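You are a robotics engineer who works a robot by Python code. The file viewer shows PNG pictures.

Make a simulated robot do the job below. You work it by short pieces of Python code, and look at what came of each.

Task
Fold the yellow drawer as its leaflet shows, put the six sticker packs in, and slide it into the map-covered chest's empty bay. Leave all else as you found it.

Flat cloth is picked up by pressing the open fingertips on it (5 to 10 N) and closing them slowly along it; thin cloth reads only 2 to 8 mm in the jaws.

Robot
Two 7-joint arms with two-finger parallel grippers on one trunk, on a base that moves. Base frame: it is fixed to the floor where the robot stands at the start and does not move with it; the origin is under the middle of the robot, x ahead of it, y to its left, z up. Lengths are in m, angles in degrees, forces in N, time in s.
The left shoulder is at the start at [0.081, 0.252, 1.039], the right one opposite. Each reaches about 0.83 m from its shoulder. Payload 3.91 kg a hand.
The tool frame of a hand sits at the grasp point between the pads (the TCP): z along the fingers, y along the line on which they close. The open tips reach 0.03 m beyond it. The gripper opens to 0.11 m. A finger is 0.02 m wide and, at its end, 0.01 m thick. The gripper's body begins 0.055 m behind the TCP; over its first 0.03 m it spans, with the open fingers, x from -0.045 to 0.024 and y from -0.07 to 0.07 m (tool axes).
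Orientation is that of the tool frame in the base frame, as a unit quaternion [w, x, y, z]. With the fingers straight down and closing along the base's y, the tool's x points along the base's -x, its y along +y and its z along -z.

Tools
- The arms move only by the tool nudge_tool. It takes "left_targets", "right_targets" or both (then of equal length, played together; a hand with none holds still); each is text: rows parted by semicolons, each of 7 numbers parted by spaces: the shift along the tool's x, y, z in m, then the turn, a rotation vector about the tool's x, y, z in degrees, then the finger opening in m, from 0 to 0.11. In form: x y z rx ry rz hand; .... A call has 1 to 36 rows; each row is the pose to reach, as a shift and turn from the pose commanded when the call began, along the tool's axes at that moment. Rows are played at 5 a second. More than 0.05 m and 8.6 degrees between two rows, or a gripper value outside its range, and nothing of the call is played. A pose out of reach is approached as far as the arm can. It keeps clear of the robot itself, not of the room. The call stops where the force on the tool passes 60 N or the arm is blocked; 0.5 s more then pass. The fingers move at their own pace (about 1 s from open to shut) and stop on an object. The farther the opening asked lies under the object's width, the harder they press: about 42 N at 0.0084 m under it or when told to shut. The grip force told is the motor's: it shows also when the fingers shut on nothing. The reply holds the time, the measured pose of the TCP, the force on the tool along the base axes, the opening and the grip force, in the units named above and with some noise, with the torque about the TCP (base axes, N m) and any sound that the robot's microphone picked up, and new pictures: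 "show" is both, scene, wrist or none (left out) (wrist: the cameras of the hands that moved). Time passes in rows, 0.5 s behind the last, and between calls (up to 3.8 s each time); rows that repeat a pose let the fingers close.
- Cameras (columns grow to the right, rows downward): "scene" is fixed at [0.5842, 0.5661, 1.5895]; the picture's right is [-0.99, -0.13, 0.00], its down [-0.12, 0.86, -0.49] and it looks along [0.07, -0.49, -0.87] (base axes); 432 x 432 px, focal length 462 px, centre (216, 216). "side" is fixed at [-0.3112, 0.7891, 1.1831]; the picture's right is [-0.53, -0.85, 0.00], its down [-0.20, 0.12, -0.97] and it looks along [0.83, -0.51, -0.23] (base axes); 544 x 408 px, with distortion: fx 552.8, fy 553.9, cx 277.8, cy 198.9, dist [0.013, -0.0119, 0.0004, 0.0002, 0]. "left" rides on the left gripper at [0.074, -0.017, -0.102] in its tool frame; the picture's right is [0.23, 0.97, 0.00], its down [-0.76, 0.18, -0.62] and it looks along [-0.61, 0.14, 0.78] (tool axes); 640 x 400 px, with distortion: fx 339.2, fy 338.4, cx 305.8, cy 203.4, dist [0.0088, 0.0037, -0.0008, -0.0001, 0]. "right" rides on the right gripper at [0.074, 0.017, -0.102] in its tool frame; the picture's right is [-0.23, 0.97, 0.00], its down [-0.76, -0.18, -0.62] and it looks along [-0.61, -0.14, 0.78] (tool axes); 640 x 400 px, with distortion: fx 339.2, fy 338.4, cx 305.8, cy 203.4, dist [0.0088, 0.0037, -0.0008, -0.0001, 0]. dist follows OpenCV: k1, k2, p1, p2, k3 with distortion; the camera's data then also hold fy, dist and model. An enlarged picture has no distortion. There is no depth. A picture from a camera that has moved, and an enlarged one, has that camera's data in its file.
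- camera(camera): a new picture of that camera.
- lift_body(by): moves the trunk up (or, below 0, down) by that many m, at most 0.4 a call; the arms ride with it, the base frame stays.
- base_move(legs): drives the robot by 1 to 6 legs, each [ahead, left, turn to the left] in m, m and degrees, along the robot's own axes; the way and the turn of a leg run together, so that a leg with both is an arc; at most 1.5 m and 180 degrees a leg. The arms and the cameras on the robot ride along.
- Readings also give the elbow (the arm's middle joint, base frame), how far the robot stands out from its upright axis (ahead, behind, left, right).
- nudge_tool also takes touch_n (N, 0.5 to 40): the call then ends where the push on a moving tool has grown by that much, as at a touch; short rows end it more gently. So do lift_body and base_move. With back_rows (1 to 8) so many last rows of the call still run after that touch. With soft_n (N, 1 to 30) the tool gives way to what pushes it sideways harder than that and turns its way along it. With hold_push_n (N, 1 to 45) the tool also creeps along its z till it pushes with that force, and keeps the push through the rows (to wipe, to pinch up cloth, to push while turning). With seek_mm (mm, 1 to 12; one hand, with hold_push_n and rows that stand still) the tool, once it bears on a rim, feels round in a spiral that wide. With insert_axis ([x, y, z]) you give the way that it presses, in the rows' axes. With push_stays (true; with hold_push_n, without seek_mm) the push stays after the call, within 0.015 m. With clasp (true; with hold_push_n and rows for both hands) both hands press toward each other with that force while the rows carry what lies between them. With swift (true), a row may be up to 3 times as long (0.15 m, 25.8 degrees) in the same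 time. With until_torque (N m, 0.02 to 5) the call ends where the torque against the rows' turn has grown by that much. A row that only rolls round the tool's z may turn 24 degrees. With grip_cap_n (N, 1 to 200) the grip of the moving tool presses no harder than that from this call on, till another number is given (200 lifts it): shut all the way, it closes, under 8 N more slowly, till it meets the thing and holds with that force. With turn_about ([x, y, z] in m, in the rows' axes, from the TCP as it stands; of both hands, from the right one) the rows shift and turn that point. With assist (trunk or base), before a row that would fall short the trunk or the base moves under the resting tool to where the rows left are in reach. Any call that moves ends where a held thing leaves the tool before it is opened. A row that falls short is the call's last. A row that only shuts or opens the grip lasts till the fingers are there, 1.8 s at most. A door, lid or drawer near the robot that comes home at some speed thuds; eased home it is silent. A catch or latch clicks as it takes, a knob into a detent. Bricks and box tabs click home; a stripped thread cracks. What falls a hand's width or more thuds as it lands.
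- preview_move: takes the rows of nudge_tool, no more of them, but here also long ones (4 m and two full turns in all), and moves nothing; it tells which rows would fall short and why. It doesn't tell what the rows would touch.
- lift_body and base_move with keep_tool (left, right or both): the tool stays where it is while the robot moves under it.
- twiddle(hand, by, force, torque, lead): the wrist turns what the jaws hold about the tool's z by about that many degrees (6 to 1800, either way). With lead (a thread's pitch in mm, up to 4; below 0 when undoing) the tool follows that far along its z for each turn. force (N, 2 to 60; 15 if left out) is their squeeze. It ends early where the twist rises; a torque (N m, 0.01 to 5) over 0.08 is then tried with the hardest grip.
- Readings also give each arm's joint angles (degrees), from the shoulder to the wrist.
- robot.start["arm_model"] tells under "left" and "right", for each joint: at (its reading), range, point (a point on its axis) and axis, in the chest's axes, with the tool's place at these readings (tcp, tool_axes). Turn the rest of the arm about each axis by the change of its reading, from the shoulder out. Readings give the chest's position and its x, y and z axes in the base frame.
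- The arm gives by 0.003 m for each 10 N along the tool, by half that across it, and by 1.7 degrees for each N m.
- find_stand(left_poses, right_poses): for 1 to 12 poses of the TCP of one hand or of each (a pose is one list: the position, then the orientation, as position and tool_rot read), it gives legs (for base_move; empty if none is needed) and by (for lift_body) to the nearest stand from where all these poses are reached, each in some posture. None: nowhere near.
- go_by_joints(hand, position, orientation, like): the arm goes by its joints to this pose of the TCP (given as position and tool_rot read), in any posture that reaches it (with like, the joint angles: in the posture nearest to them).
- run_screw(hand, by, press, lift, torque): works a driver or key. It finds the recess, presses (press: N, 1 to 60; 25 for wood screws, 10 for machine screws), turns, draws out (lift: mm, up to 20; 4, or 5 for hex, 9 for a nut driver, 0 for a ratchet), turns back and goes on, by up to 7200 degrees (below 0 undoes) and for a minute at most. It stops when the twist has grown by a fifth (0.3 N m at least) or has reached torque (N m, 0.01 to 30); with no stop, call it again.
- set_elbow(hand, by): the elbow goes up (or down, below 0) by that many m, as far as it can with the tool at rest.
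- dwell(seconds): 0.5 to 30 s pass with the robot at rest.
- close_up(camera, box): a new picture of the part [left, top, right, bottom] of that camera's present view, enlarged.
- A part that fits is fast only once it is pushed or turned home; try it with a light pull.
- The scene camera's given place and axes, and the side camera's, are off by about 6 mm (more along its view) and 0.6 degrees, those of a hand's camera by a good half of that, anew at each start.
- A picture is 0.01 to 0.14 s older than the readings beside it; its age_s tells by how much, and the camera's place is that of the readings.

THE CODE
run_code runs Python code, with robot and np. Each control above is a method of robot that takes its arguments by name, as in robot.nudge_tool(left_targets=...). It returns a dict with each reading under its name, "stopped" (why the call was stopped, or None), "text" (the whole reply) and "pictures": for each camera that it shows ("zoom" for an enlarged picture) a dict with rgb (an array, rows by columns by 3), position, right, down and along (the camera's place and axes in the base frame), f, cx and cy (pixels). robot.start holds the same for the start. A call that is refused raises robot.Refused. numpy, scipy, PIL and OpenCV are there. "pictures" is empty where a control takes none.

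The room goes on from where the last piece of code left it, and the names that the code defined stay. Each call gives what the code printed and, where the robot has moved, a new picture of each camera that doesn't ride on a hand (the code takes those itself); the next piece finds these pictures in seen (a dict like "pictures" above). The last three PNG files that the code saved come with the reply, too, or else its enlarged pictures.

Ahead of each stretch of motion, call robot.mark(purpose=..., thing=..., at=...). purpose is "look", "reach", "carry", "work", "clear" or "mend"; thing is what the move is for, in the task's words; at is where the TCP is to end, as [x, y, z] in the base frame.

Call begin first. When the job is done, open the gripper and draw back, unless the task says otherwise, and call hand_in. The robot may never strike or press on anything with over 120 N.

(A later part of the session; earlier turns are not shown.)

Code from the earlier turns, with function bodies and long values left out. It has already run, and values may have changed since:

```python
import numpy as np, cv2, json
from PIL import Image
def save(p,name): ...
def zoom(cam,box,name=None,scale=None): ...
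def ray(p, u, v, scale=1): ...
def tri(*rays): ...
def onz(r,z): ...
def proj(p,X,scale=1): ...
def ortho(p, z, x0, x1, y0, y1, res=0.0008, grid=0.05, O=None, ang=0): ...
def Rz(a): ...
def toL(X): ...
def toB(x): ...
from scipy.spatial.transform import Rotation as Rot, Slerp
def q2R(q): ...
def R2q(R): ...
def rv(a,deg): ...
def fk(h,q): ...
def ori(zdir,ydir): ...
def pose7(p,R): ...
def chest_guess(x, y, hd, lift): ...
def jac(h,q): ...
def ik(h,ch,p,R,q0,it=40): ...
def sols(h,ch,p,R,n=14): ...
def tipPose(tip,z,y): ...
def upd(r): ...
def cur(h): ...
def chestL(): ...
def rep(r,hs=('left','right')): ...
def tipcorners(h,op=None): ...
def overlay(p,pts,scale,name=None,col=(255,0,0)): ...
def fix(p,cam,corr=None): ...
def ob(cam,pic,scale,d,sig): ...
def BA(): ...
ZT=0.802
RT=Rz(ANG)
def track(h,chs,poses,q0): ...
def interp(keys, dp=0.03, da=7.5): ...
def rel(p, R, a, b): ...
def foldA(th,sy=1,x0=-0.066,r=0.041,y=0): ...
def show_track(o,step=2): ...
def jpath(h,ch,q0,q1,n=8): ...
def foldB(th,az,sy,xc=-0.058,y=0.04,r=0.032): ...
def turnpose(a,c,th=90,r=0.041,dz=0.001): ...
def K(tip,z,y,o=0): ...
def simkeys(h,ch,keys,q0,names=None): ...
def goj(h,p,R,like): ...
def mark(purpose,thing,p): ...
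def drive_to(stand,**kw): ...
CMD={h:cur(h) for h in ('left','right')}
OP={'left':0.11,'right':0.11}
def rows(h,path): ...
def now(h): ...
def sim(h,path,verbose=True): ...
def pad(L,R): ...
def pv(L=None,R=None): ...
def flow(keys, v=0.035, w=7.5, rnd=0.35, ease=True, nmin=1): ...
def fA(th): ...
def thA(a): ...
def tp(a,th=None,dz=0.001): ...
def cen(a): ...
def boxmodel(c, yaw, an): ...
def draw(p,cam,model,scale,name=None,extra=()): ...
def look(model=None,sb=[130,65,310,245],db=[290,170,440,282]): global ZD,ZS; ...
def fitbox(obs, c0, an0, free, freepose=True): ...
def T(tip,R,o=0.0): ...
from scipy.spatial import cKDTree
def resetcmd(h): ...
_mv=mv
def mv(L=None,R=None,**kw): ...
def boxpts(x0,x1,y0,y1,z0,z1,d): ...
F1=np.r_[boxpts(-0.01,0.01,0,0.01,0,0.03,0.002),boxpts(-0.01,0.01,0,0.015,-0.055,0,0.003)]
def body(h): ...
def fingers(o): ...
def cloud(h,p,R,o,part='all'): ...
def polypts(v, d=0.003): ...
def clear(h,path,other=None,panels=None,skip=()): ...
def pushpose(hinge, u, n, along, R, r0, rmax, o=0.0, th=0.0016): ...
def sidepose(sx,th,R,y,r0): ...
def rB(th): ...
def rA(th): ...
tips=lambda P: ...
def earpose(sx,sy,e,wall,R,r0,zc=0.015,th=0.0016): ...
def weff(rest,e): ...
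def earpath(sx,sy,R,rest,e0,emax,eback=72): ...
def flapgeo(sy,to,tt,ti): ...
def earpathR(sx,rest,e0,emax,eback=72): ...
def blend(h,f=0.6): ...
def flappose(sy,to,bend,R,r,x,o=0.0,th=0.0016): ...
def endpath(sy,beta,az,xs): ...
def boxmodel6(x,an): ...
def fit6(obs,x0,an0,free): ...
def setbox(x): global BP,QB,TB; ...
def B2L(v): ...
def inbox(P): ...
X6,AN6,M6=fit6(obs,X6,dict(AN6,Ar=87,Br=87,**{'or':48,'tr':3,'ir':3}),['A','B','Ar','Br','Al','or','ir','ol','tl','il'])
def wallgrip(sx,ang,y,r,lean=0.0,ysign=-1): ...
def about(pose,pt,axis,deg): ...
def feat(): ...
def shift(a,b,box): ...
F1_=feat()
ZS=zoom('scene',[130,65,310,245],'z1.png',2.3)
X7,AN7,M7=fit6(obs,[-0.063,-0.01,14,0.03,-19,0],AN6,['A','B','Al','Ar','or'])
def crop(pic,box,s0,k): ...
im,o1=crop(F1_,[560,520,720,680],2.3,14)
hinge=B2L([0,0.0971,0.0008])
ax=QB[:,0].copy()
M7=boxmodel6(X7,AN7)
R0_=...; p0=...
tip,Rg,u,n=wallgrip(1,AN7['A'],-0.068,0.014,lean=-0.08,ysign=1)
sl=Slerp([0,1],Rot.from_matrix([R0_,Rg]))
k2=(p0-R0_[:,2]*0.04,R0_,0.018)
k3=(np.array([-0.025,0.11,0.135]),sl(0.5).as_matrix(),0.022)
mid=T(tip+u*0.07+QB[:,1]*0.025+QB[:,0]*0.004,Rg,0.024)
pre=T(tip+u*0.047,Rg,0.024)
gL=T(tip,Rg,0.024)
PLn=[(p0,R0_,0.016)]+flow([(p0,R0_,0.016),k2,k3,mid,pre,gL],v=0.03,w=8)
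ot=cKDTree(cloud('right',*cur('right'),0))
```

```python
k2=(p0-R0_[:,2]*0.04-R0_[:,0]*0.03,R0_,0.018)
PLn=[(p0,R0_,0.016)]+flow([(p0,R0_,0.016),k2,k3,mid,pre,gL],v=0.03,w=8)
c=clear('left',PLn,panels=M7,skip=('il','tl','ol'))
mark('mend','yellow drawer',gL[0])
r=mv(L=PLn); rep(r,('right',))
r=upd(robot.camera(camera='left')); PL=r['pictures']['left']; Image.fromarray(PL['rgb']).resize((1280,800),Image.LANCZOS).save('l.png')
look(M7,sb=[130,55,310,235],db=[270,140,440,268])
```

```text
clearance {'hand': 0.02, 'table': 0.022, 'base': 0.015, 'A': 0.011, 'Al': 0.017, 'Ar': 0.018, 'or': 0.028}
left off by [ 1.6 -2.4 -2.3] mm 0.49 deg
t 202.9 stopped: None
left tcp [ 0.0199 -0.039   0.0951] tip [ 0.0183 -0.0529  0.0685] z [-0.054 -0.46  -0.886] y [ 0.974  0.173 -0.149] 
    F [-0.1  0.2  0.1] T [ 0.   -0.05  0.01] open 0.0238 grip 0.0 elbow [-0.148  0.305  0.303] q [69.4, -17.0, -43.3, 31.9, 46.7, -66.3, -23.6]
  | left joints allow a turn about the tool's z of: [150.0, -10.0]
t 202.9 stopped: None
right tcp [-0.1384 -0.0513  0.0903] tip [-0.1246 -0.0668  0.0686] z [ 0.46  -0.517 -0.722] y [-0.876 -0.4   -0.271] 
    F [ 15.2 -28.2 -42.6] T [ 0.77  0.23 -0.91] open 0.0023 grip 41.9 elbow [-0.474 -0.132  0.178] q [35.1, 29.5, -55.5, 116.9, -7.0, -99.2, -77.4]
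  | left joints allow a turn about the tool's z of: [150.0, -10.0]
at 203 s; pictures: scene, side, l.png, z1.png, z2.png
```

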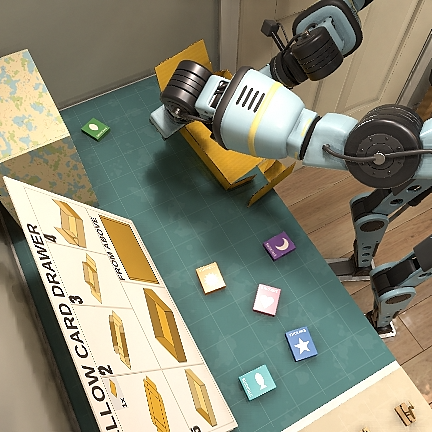

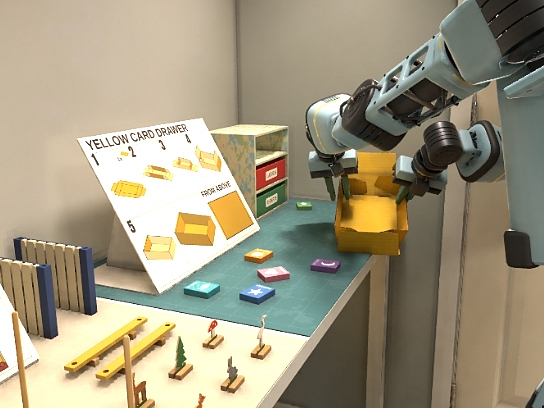

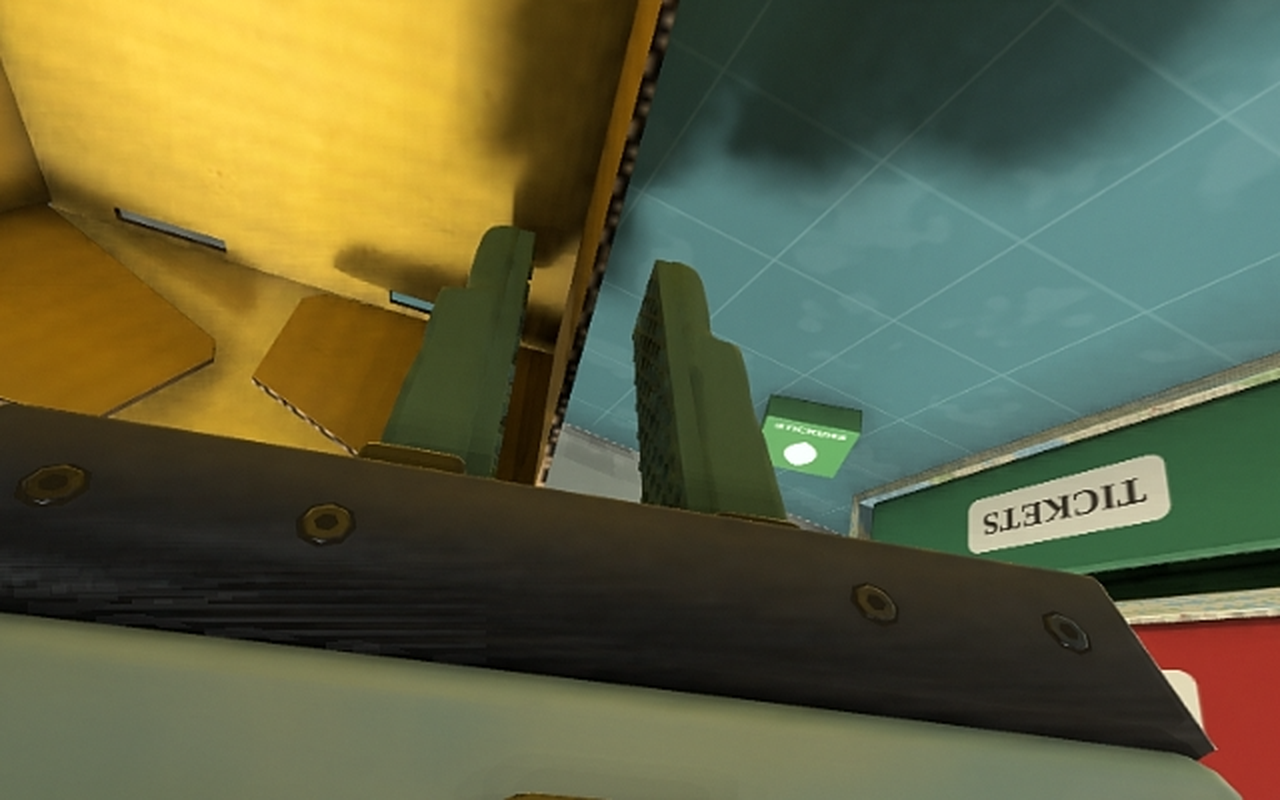

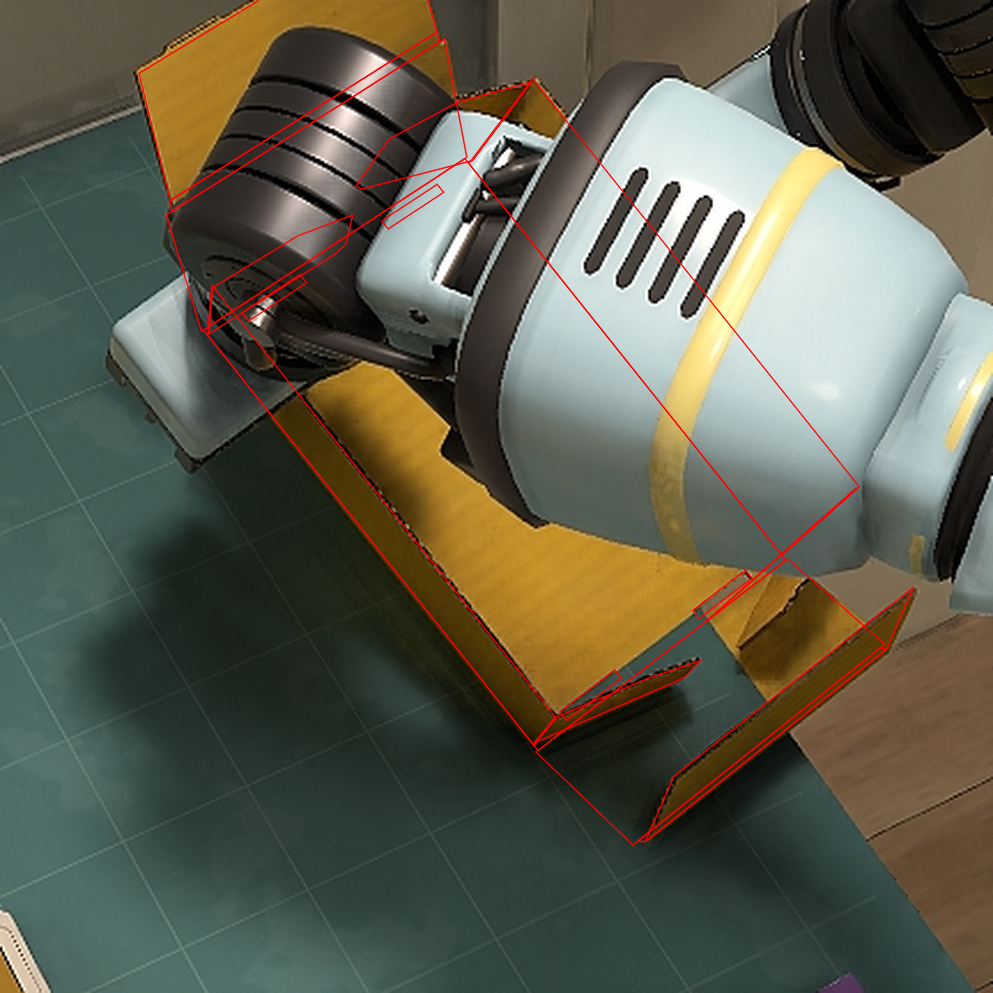

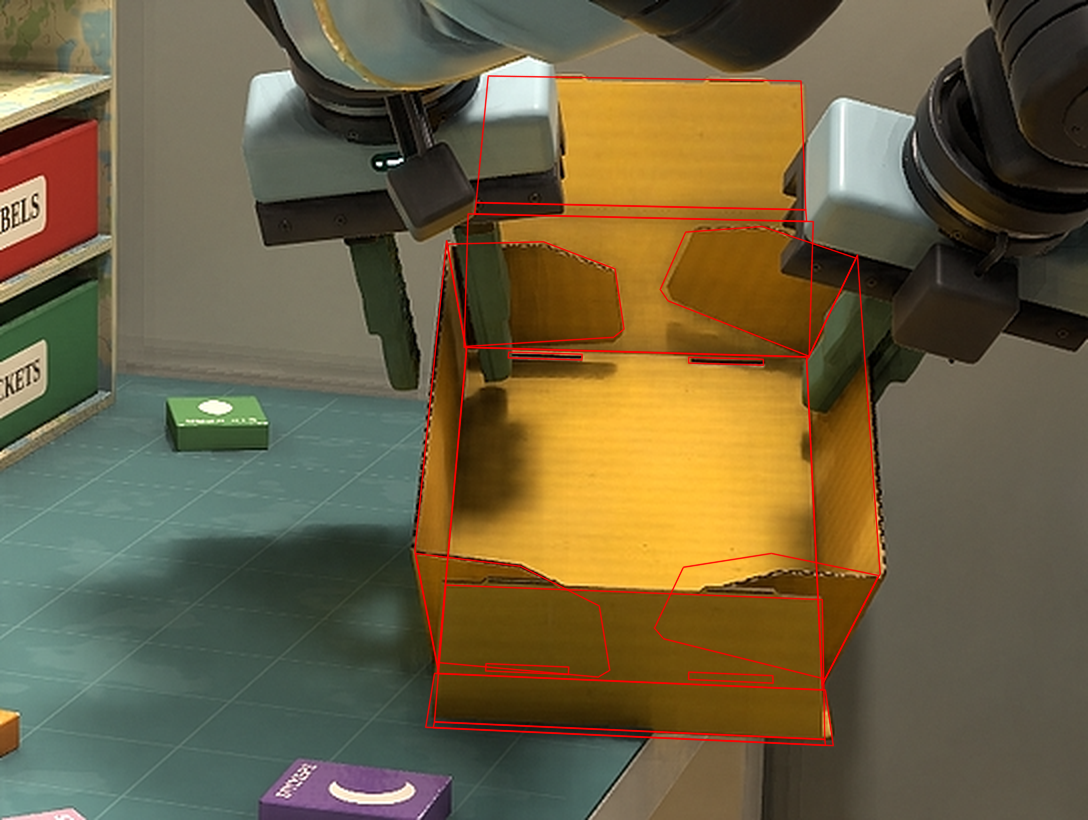

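```python
bL=(CMD['left'][0],CMD['left'][1],0.0); bR=(CMD['right'][0],CMD['right'][1],0.0)
aL=[0,0,0,1.5,3,4.5,6,7.5,9,10.5,12,13.5,15,16,16]; aR=[0,0,0,0,0,0,0.5,1.5,2.5,3.7,4.9,6.1,7.2,8,8]
PLn=[about(bL,hinge,ax,-a) for a in aL]; PRn=[about(bR,hinge,ax,-a) for a in aR]
mark('mend','yellow drawer',PLn[-1][0])
r=_mv(PLn,PRn)
e9=zoom('scene',[222,150,282,210],'z1.png',2.3); ZD=zoom('side',[270,140,440,268],'z2.png',2)
```

```text
left off by [-2.2  0.3  4.7] mm 0.47 deg
  (cmd reset to measured)
right off by [-8.8 21.7 19.9] mm 2.85 deg
t 206.8 stopped: None
left tcp [ 0.0089 -0.0042  0.1355] tip [ 0.0088 -0.0246  0.1136] z [-0.002 -0.682 -0.731] y [ 0.985  0.127 -0.121] 
    F [ 0.2 -1.9  4.2] T [-0.02 -0.22  0.15] open 0.0011 grip 42.2 elbow [-0.138  0.389  0.23 ] q [56.0, -2.9, -42.6, 66.7, 47.8, -64.8, -18.8]
right tcp [-0.1498 -0.0155  0.126 ] tip [-0.1342 -0.0337  0.1081] z [ 0.522 -0.609 -0.597] y [-0.846 -0.456 -0.275] 
    F [-3.5  1.6  3.7] T [ 0.63 -0.31 -0.14] open 0.0015 grip 41.8 elbow [-0.456 -0.117  0.173] q [36.8, 26.6, -62.4, 120.9, -18.6, -106.6, -78.2]
  | left joints allow a turn about the tool's z of: [170.0, -90.0]
  | right joints allow a turn about the tool's z of: [140.0, -170.0]
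at 209 s; pictures: scene, side, z1.png, z2.png
```

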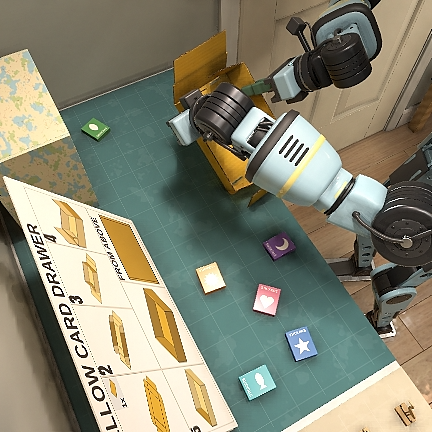

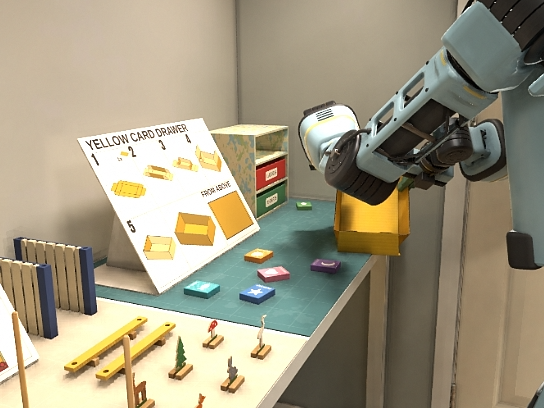

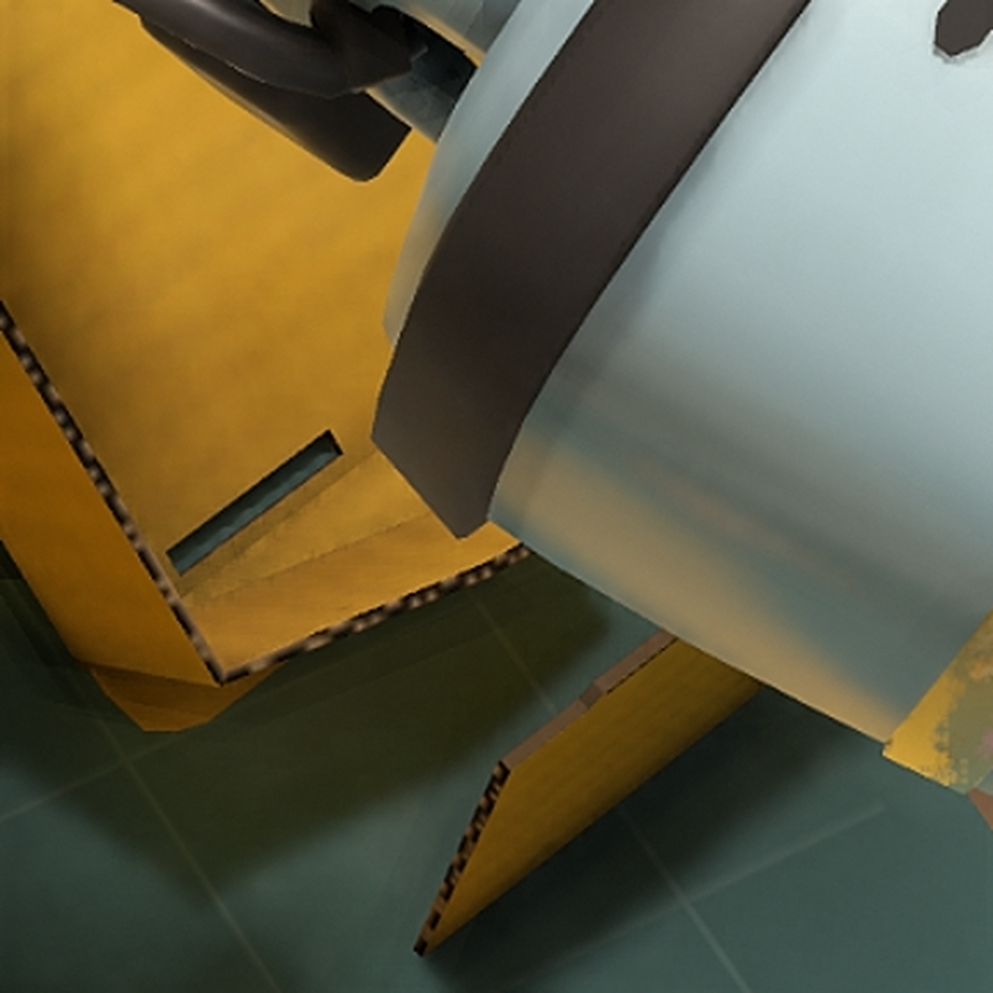

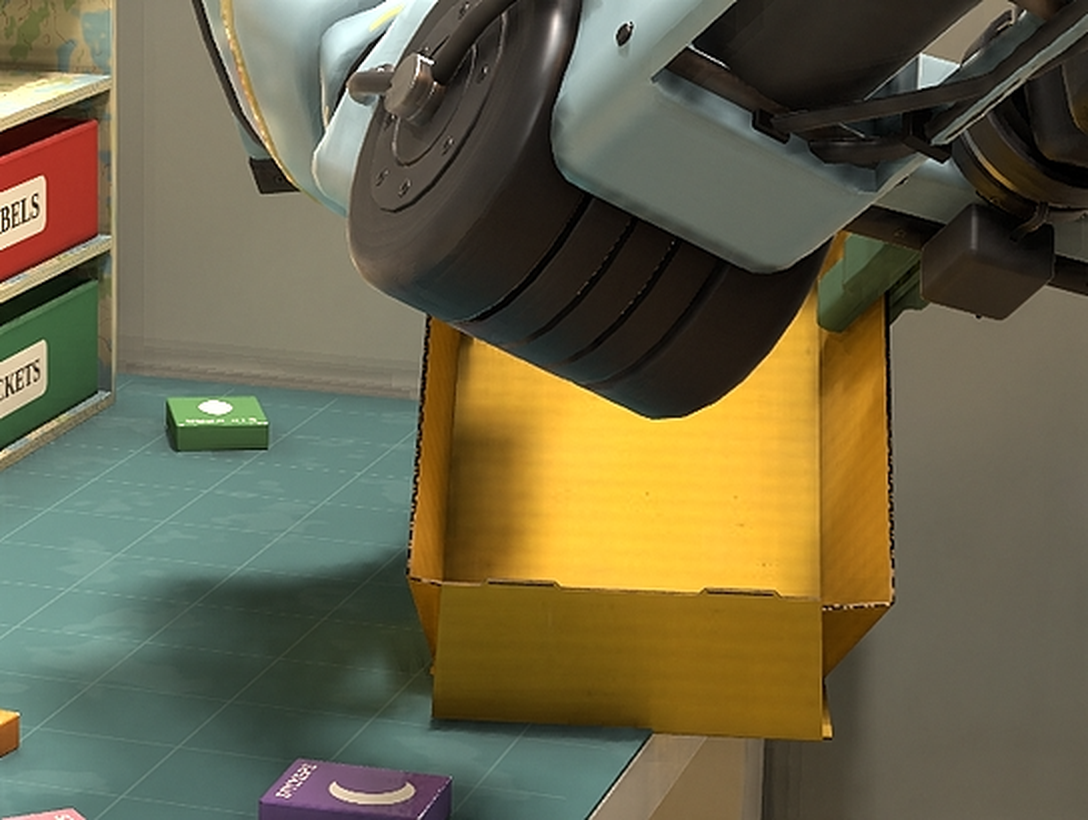

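```python
Q=rv(ax,-17.3); 
def x6from(Q,Tt):
    e=Rot.from_matrix(Q).as_euler('ZYX',degrees=True); return np.array([Tt[0],Tt[1],e[0],Tt[2],e[2],e[1]])
setbox(X7); X8=x6from(Q@QB,hinge+Q@(TB-hinge)+np.array([0,0,0.0025])); AN8=dict(AN7); AN8['ol']=-X8[4]-3
M8=boxmodel6(X8,AN8); print(X8)
look(M8,sb=[130,25,330,225],db=[270,140,440,268])
```

```text
[ -0.066    0.0045  12.9945   0.0599 -38.8529   0.2856]
at 212 s; pictures: z1.png, z2.png
```

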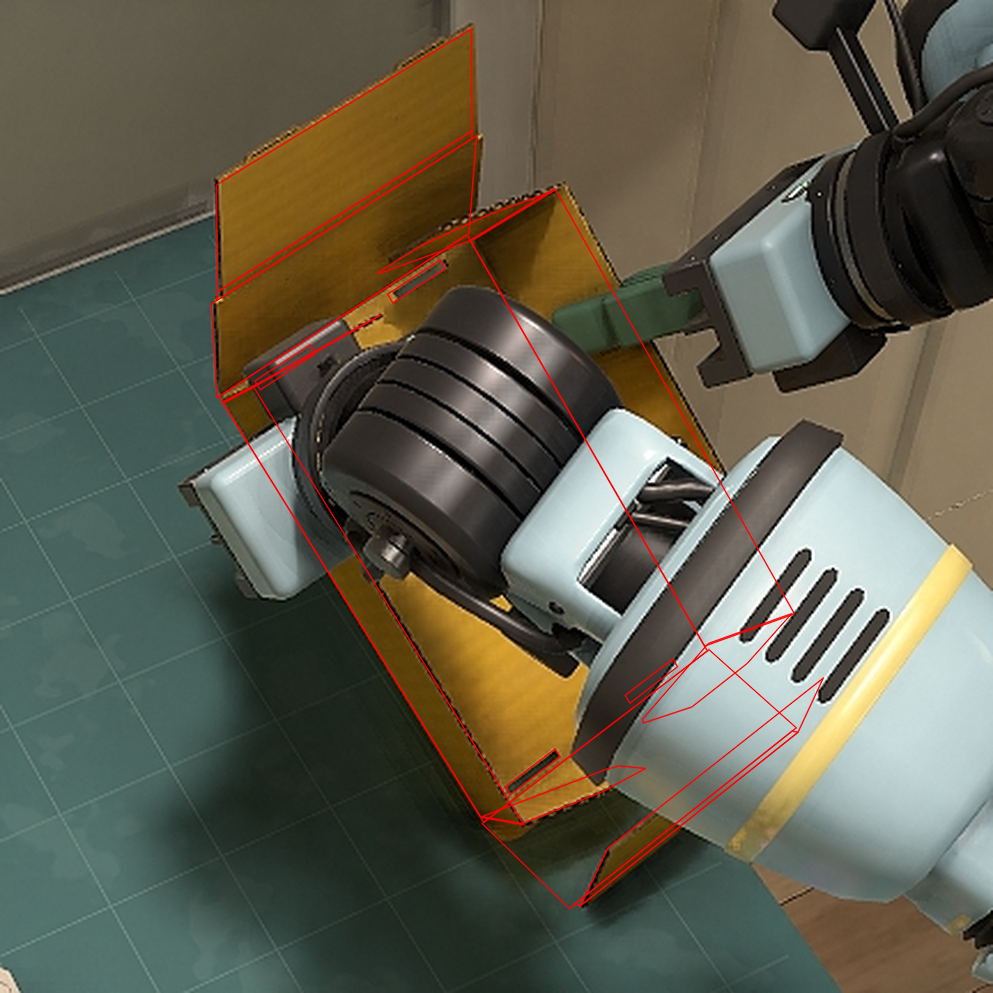

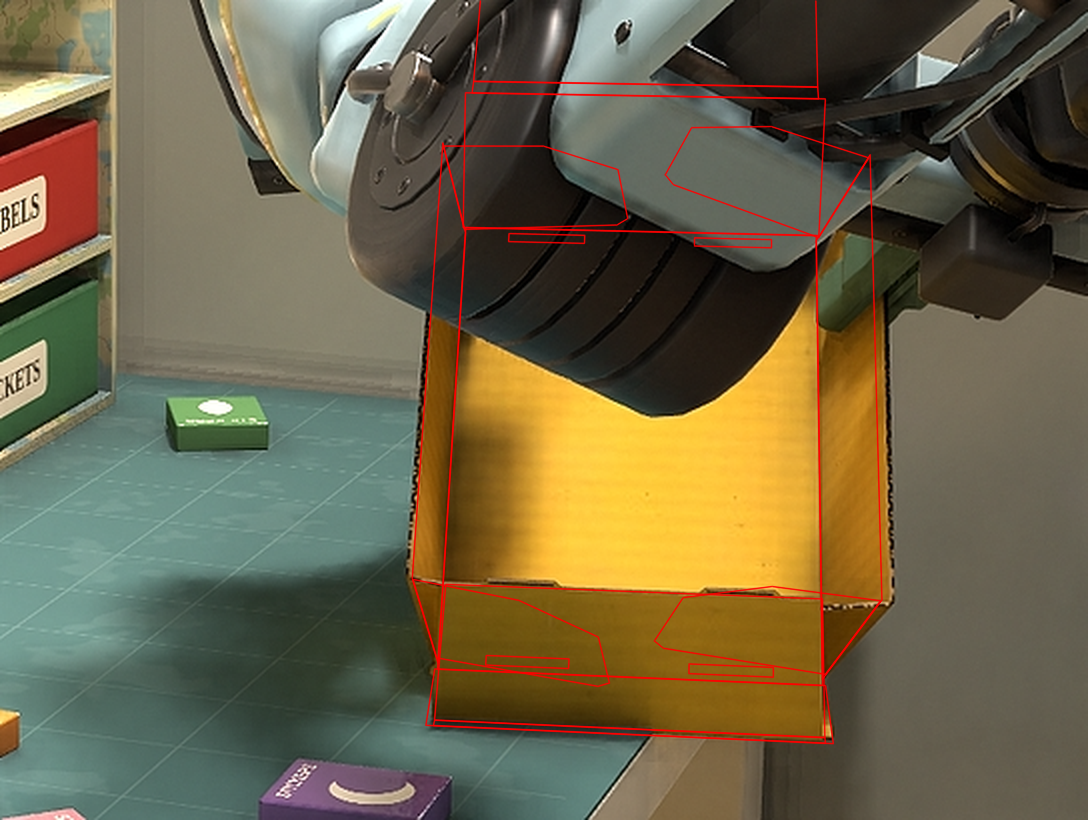

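```python
setbox(X8); hinge=B2L([0,0.1005,0.0008]); ax=QB[:,0].copy(); print(hinge)
resetcmd('right'); bR=(CMD['right'][0],CMD['right'][1],0.0)
aR=[0,0,0,1.5,5,9.5,14,18.5,23,27,31,34,36.5,38.3,39.3,39.8,39.8]
PRn=[about(bR,hinge,ax,a) for a in aR]
pl,Rl=CMD['left']
Rh=Rz(13)@ori([0.15,-0.15,-1],[0,1,0]); hov=T([-0.072,0.143,0.075],Rh,0.024)
sl=Slerp([0,1],Rot.from_matrix([Rl,Rh]))
PLn=[(pl,Rl,0.024)]+flow([(pl,Rl,0.024),(pl-Rl[:,2]*0.05,Rl,0.024),(np.array([-0.005,0.10,0.175]),sl(0.35).as_matrix(),0.024),hov],v=0.03,w=8)
print(len(PLn),len(PRn)); PLn,PRn=pad(PLn,PRn)
print([round(float(cKDTree(cloud('right',*b)).query(cloud('left',*a)[::3])[0].min()),3) for a,b in zip(PLn,PRn)])
print(PRn[-1][0],PRn[-1][1][:,2])
if pv(PLn,PRn):
    mark('mend','yellow drawer',PRn[-1][0]); r=_mv(PLn,PRn)
    r=upd(robot.camera(camera='left')); PL=r['pictures']['left']; Image.fromarray(PL['rgb']).resize((1280,800),Image.LANCZOS).save('l.png')
    look(None,sb=[130,65,310,245],db=[270,160,440,288])
```

```text
[-0.084   0.0812 -0.0025]
16 17
[0.057, 0.057, 0.063, 0.067, 0.071, 0.075, 0.084, 0.09, 0.091, 0.094, 0.099, 0.103, 0.107, 0.109, 0.107, 0.104, 0.104]
[-0.1352 -0.0774  0.0442] [ 0.3982 -0.0772 -0.914 ]
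sim left 17 rows; end q [  35.   -5.  -37.  100.    5. -111.   74.] maxerr 0.0001 elbow y min 0.390 wrist y min 0.125 end elbow [-0.23  0.42  0.16]
sim right 17 rows; end q [ 30.  35. -39. 108.  27. -80. -82.] maxerr 0.0002 elbow y min -0.152 wrist y min -0.063 end elbow [-0.5  -0.15  0.19]
preview: every row is in reach
left off by [-1.   1.8  1.2] mm 0.17 deg
right off by [ 0.4 -2.8  2.2] mm 1.66 deg
t 218.5 stopped: None
left tcp [-0.0783  0.1481  0.1055] tip [-0.073   0.1448  0.0762] z [ 0.176 -0.11  -0.978] y [-0.204  0.968 -0.146] 
    F [0.3 0.  0. ] T [ 0.    0.   -0.06] open 0.024 grip 0.0 elbow [-0.236  0.415  0.152] q [34.3, -5.7, -37.0, 100.1, 4.7, -111.6, 74.1]
right tcp [-0.1349 -0.0802  0.0464] tip [-0.1231 -0.0825  0.0189] z [ 0.392 -0.076 -0.917] y [-0.898 -0.251 -0.363] 
    F [-0.8  1.1  4.7] T [-0.04 -0.08 -0.05] open 0.001 grip 41.5 elbow [-0.5   -0.155  0.189] q [31.5, 35.2, -39.1, 107.8, 28.6, -80.0, -83.1]
  | left joints allow a turn about the tool's z of: [300.0, -10.0]
  | right joints allow a turn about the tool's z of: [150.0, -150.0]
at 218 s; pictures: scene, side, l.png, z1.png, z2.png
```

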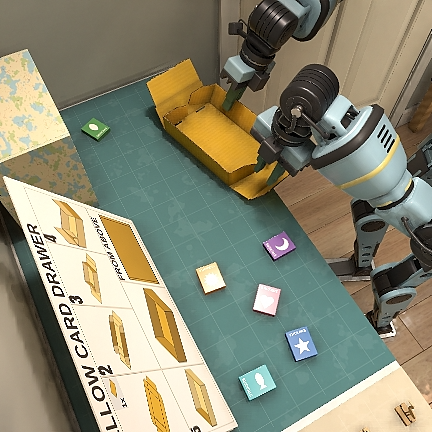

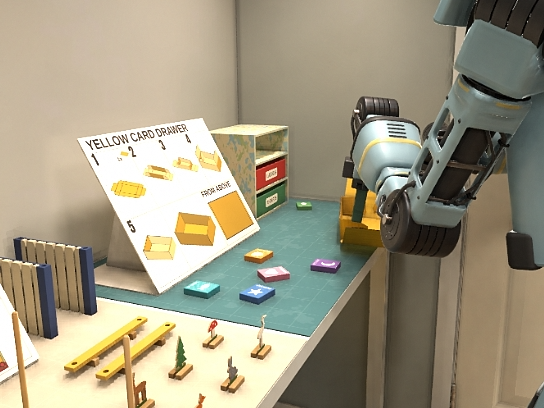

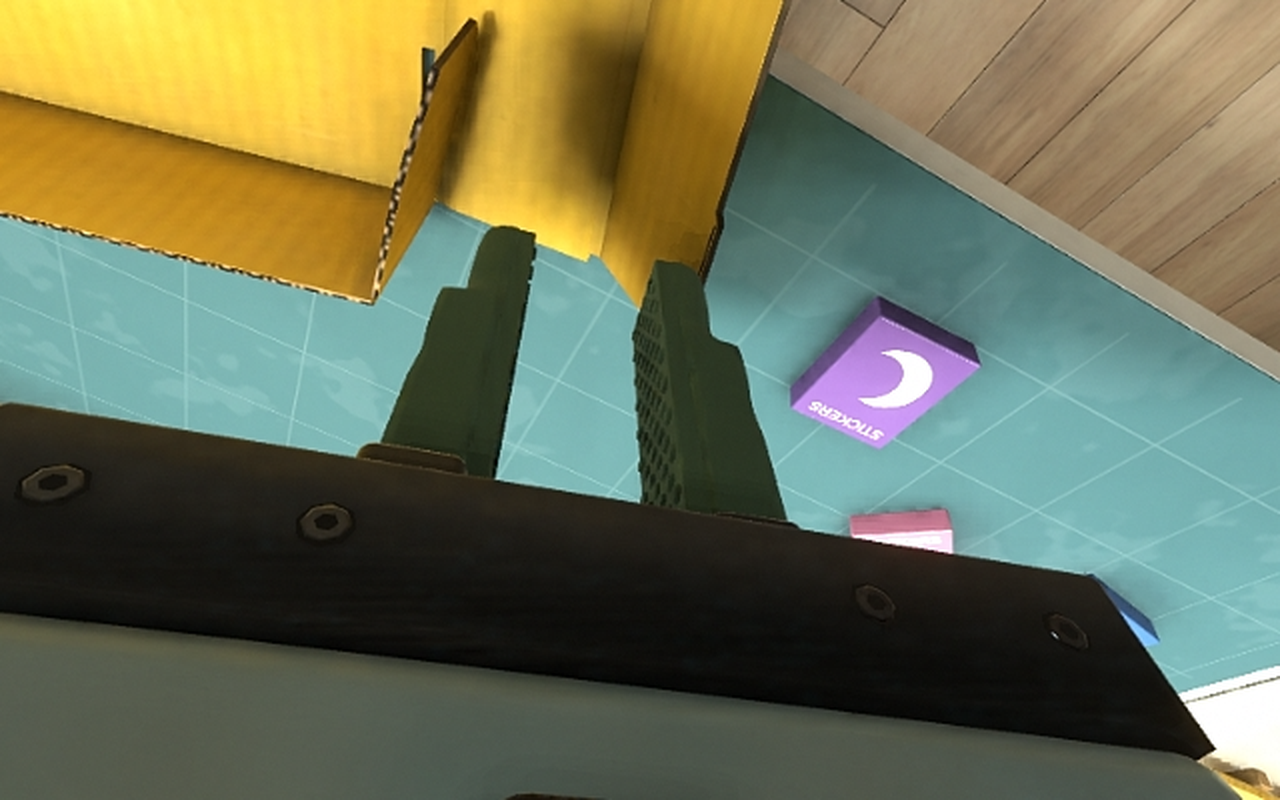

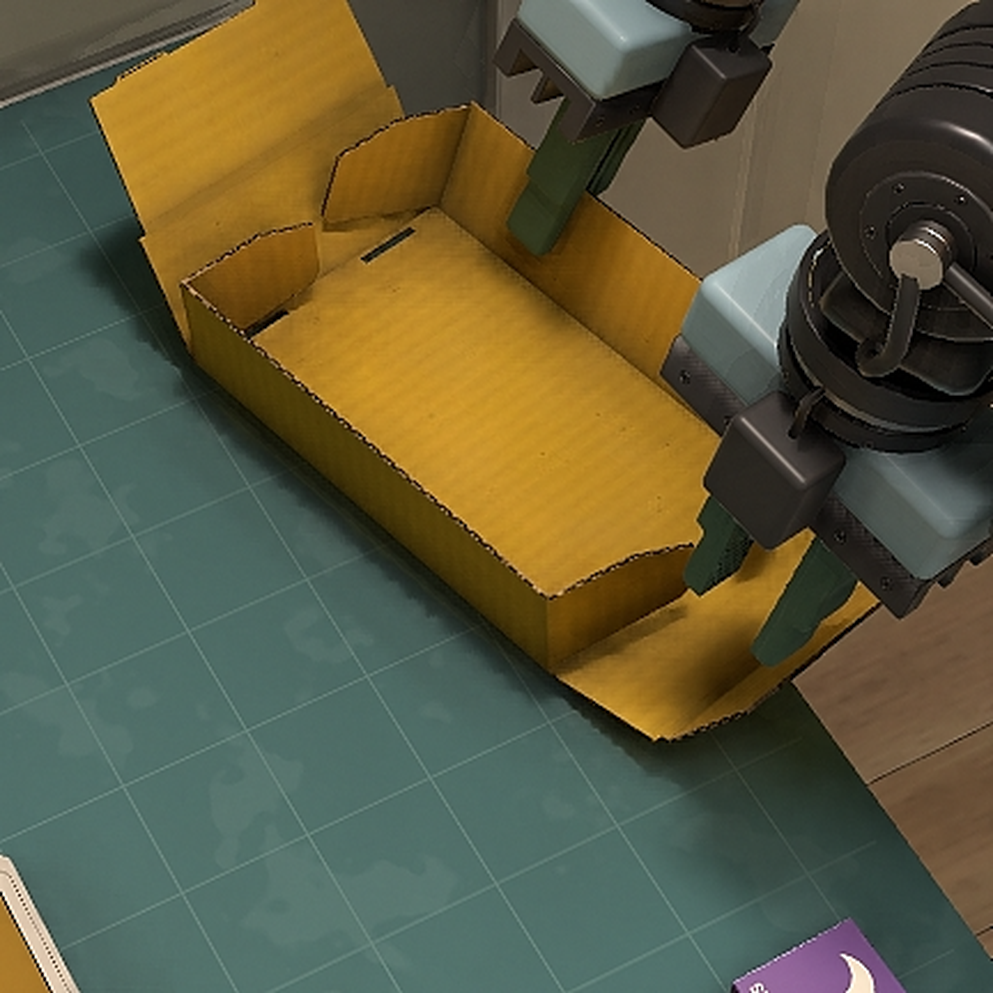

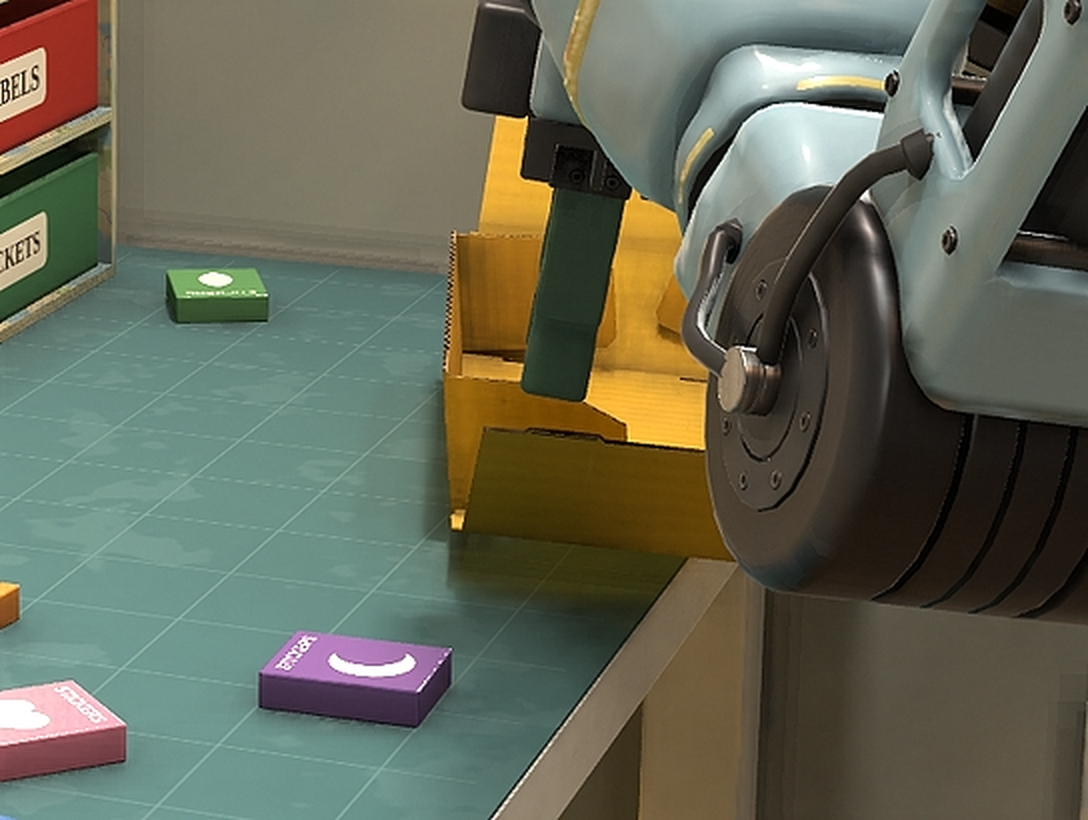

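```python
obs=[('scene',ZS,2.3,'A',1,(551,598)),('scene',ZS,2.3,'A',2,(182,283)),('scene',ZS,2.3,'A',0,(552,672)),('scene',ZS,2.3,'A',3,(192,355)),
('scene',ZS,2.3,'B',2,(470,103)),('scene',ZS,2.3,'B',3,(438,207)),('scene',ZS,2.3,'Ar',3,(312,224)),('scene',ZS,2.3,'Br',3,(337,157)),
('scene',ZS,2.3,'slot-1-1',0,(366,264)),('scene',ZS,2.3,'slot-1-1',1,(415,232)),('scene',ZS,2.3,'or',1,(140,240)),('scene',ZS,2.3,'ir',1,(91,100)),('scene',ZS,2.3,'ol',1,(655,740)),
('side',ZD,2,'A',1,(446,374)),('side',ZD,2,'A',2,(453,232)),('side',ZD,2,'il',1,(485,429)),('side',ZD,2,'ol',1,(452,528)),('side',ZD,2,'Al',3,(625,423)),
('left',PL,2,'A',1,(374,303)),('left',PL,2,'ol',1,(587,261)),('left',PL,2,'Al',2,(473,18))]
a0=dict(AN7); a0.update(ol=13,tl=16,il=16)
X9,AN9,M9=fit6(obs,[-0.061,-0.017,15,0.003,0,-3],a0,['A','B','Al','Ar','Br','or','ir','ol','il'])
draw(ZS,'scene',M9,2.3,'z1.png'); draw(ZD,'side',M9,2,'z2.png'); draw(PL,'left',M9,2,'l.png')
setbox(X9); p,R=cur('right'); print('R tip in box',inbox(p+0.03*R[:,2]),(QB.T@R).round(3))
for z in np.unique(F1[:,2].round(4)): 
    m=np.abs(F1[:,2]-z)<1e-4; print(z,F1[m,1].min().round(4),F1[m,1].max().round(4),F1[m,0].max().round(4),end=' | ')
```

```text
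x [-0.0629 -0.0164 15.3544  0.0036 -1.5261 -4.1983] {'A': 81.2, 'B': 73.3, 'Al': 76.7, 'Ar': 93.1, 'Bl': 86.0, 'Br': 79.4, 'ol': 15.6, 'tl': 16.0, 'il': 26.6, 'or': 56.2, 'tr': 3.0, 'ir': -6.7} res [-4.  1. -2. -1. -3. -2.  7.  9.  2. -2. -0.  1.  1. -1. -1.  1. -1.  1.  1. -0. -0.  0.  0.  0.  1.  1. -1. -1. -1. -3.  0.  0.  1. -0.  3.  3. -0.
  1.  1.  0. -0. -1.]
R tip in box [-0.0743 -0.0483  0.0195] [[-0.048 -0.956  0.289]
 [-0.988  0.004 -0.152]
 [ 0.144 -0.293 -0.945]]
-0.055 0.0 0.015 0.01 | -0.0521 0.0 0.015 0.01 | -0.0492 0.0 0.015 0.01 | -0.0463 0.0 0.015 0.01 | -0.0434 0.0 0.015 0.01 | -0.0405 0.0 0.015 0.01 | -0.0376 0.0 0.015 0.01 | -0.0347 0.0 0.015 0.01 | -0.0318 0.0 0.015 0.01 | -0.0289 0.0 0.015 0.01 | -0.0261 0.0 0.015 0.01 | -0.0232 0.0 0.015 0.01 | -0.0203 0.0 0.015 0.01 | -0.0174 0.0 0.015 0.01 | -0.0145 0.0 0.015 0.01 | -0.0116 0.0 0.015 0.01 | -0.0087 0.0 0.015 0.01 | -0.0058 0.0 0.015 0.01 | -0.0029 0.0 0.015 0.01 | 0.0 0.0 0.015 0.01 | 0.002 0.0 0.01 0.01 | 0.004 0.0 0.01 0.01 | 0.006 0.0 0.01 0.01 | 0.008 0.0 0.01 0.01 | 0.01 0.0 0.01 0.01 | 0.012 0.0 0.01 0.01 | 0.014 0.0 0.01 0.01 | 0.016 0.0 0.01 0.01 | 0.018 0.0 0.01 0.01 | 0.02 0.0 0.01 0.01 | 0.022 0.0 0.01 0.01 | 0.024 0.0 0.01 0.01 | 0.026 0.0 0.01 0.01 | 0.028 0.0 0.01 0.01 | 0.03 0.0 0.01 0.01 |
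at 218 s; pictures: z1.png, z2.png, l.png
```

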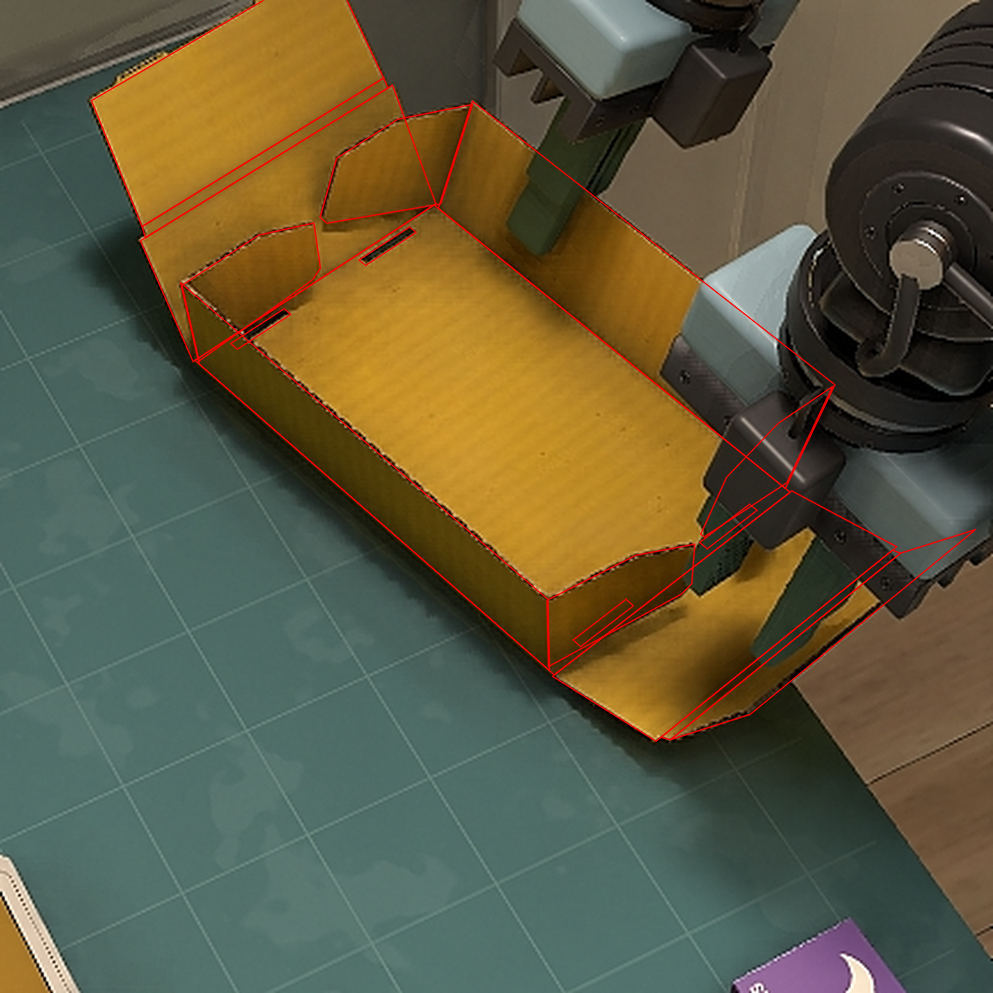

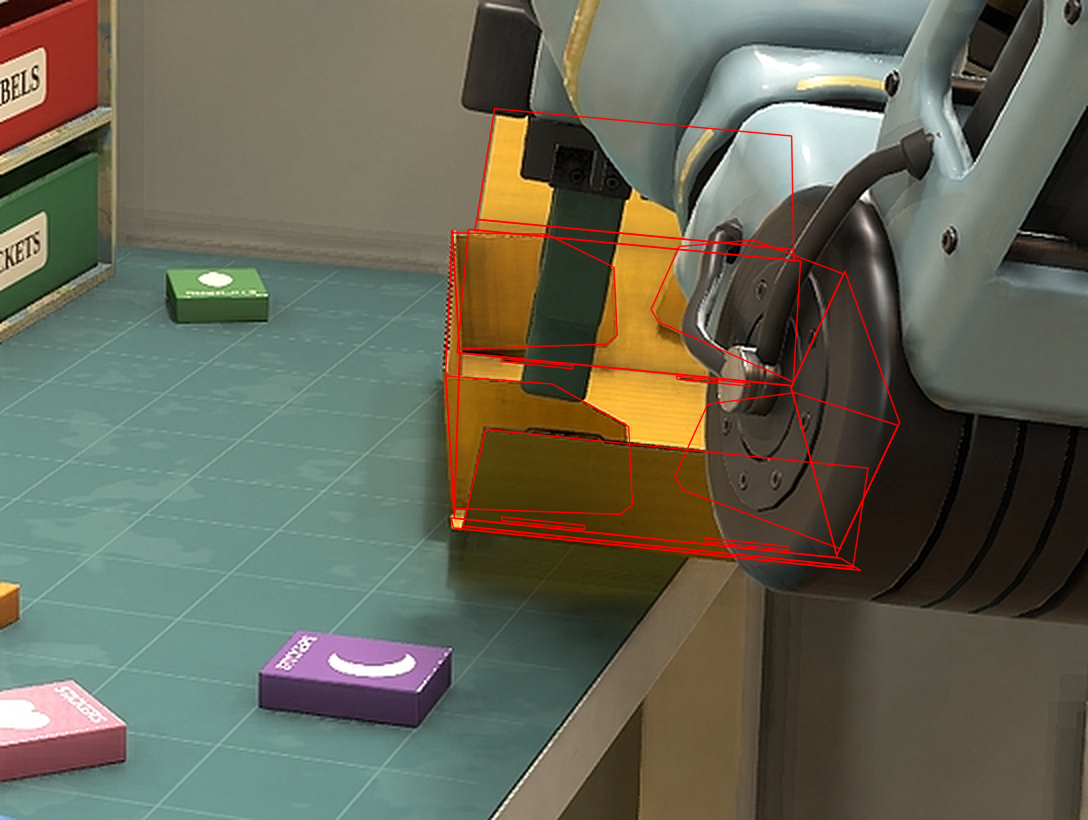

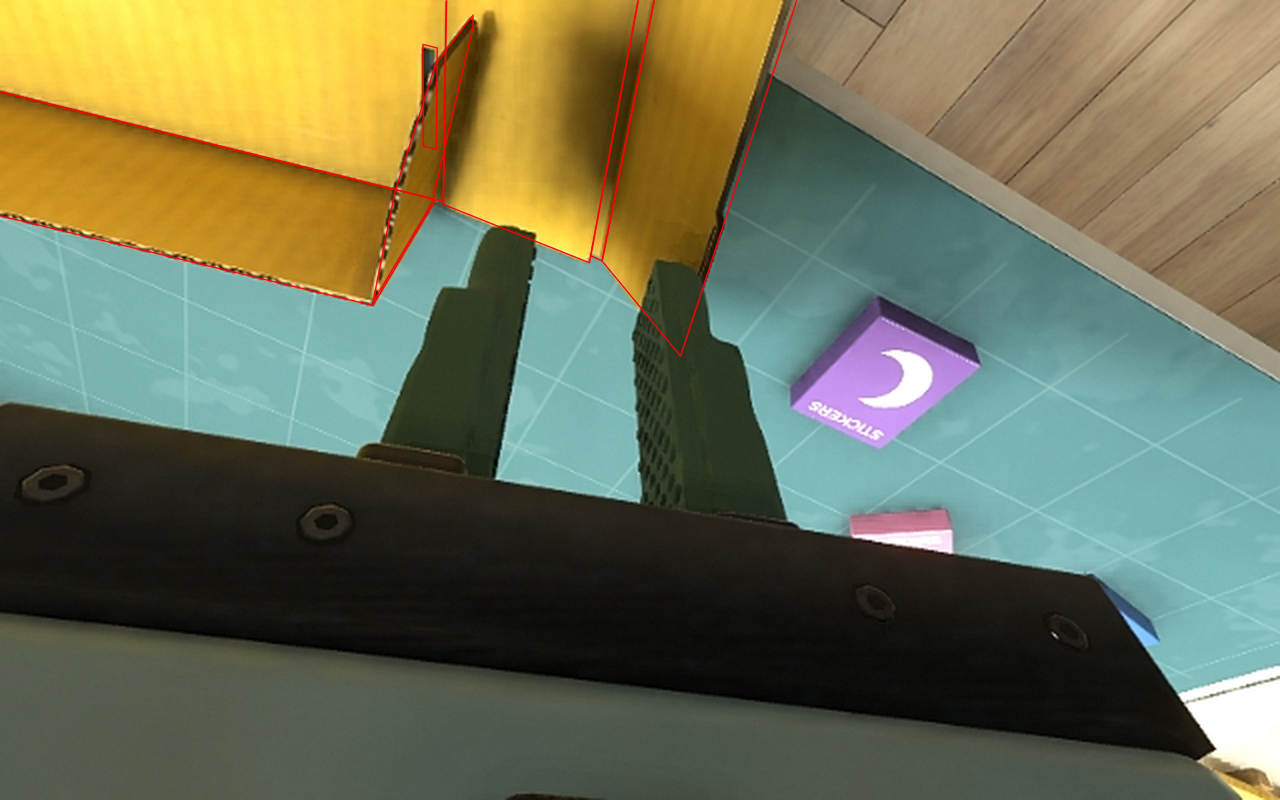

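```python
p,R=cur('left'); q=fix(PL,'left')
for uv in [(534,232),(497,226),(484,231),(474,250),(467,288),(442,288),(430,320),(383,445),(497,475),(660,262),(690,265),(703,285),(711,335),(740,347),(752,400),(786,520),(686,508)]:
    o,d=ray(q,*uv,2); o=R.T@(toL(o)-p); d=R.T@(RT.T@d); t=(0.01-o[0])/d[0]; print(uv,((o+t*d)[1:]*1000).round(1))
try:
    import numba; print('numba')
except Exception as e: print(e)
import matplotlib; print(matplotlib.__version__)
```

```text
(534, 232) [-13.6  29.3]
(497, 226) [-21.   28.2]
(484, 231) [-23.1  24.8]
(474, 250) [-23.7  16. ]
(467, 288) [-22.6   1.9]
(442, 288) [-26.5   0.3]
(430, 320) [-26.3  -9.9]
(383, 445) [-26. -39.]
(497, 475) [-11.8 -40.9]
(660, 262) [13.  28.3]
(690, 265) [19.7 30.1]
(703, 285) [21.7 22.2]
(711, 335) [21.1  3.2]
(740, 347) [26.3  1.1]
(752, 400) [ 26.  -14.5]
(786, 520) [ 26.3 -40.2]
(686, 508) [ 12.5 -41.1]
No module named 'numba'
Traceback (most recent call last):
  File "code77", line 8, in <module>
    import matplotlib; print(matplotlib.__version__)
    ^^^^^^^^^^^^^^^^^
ModuleNotFoundError: No module named 'matplotlib'
at 218 s; pictures: none, as the robot has not moved
```

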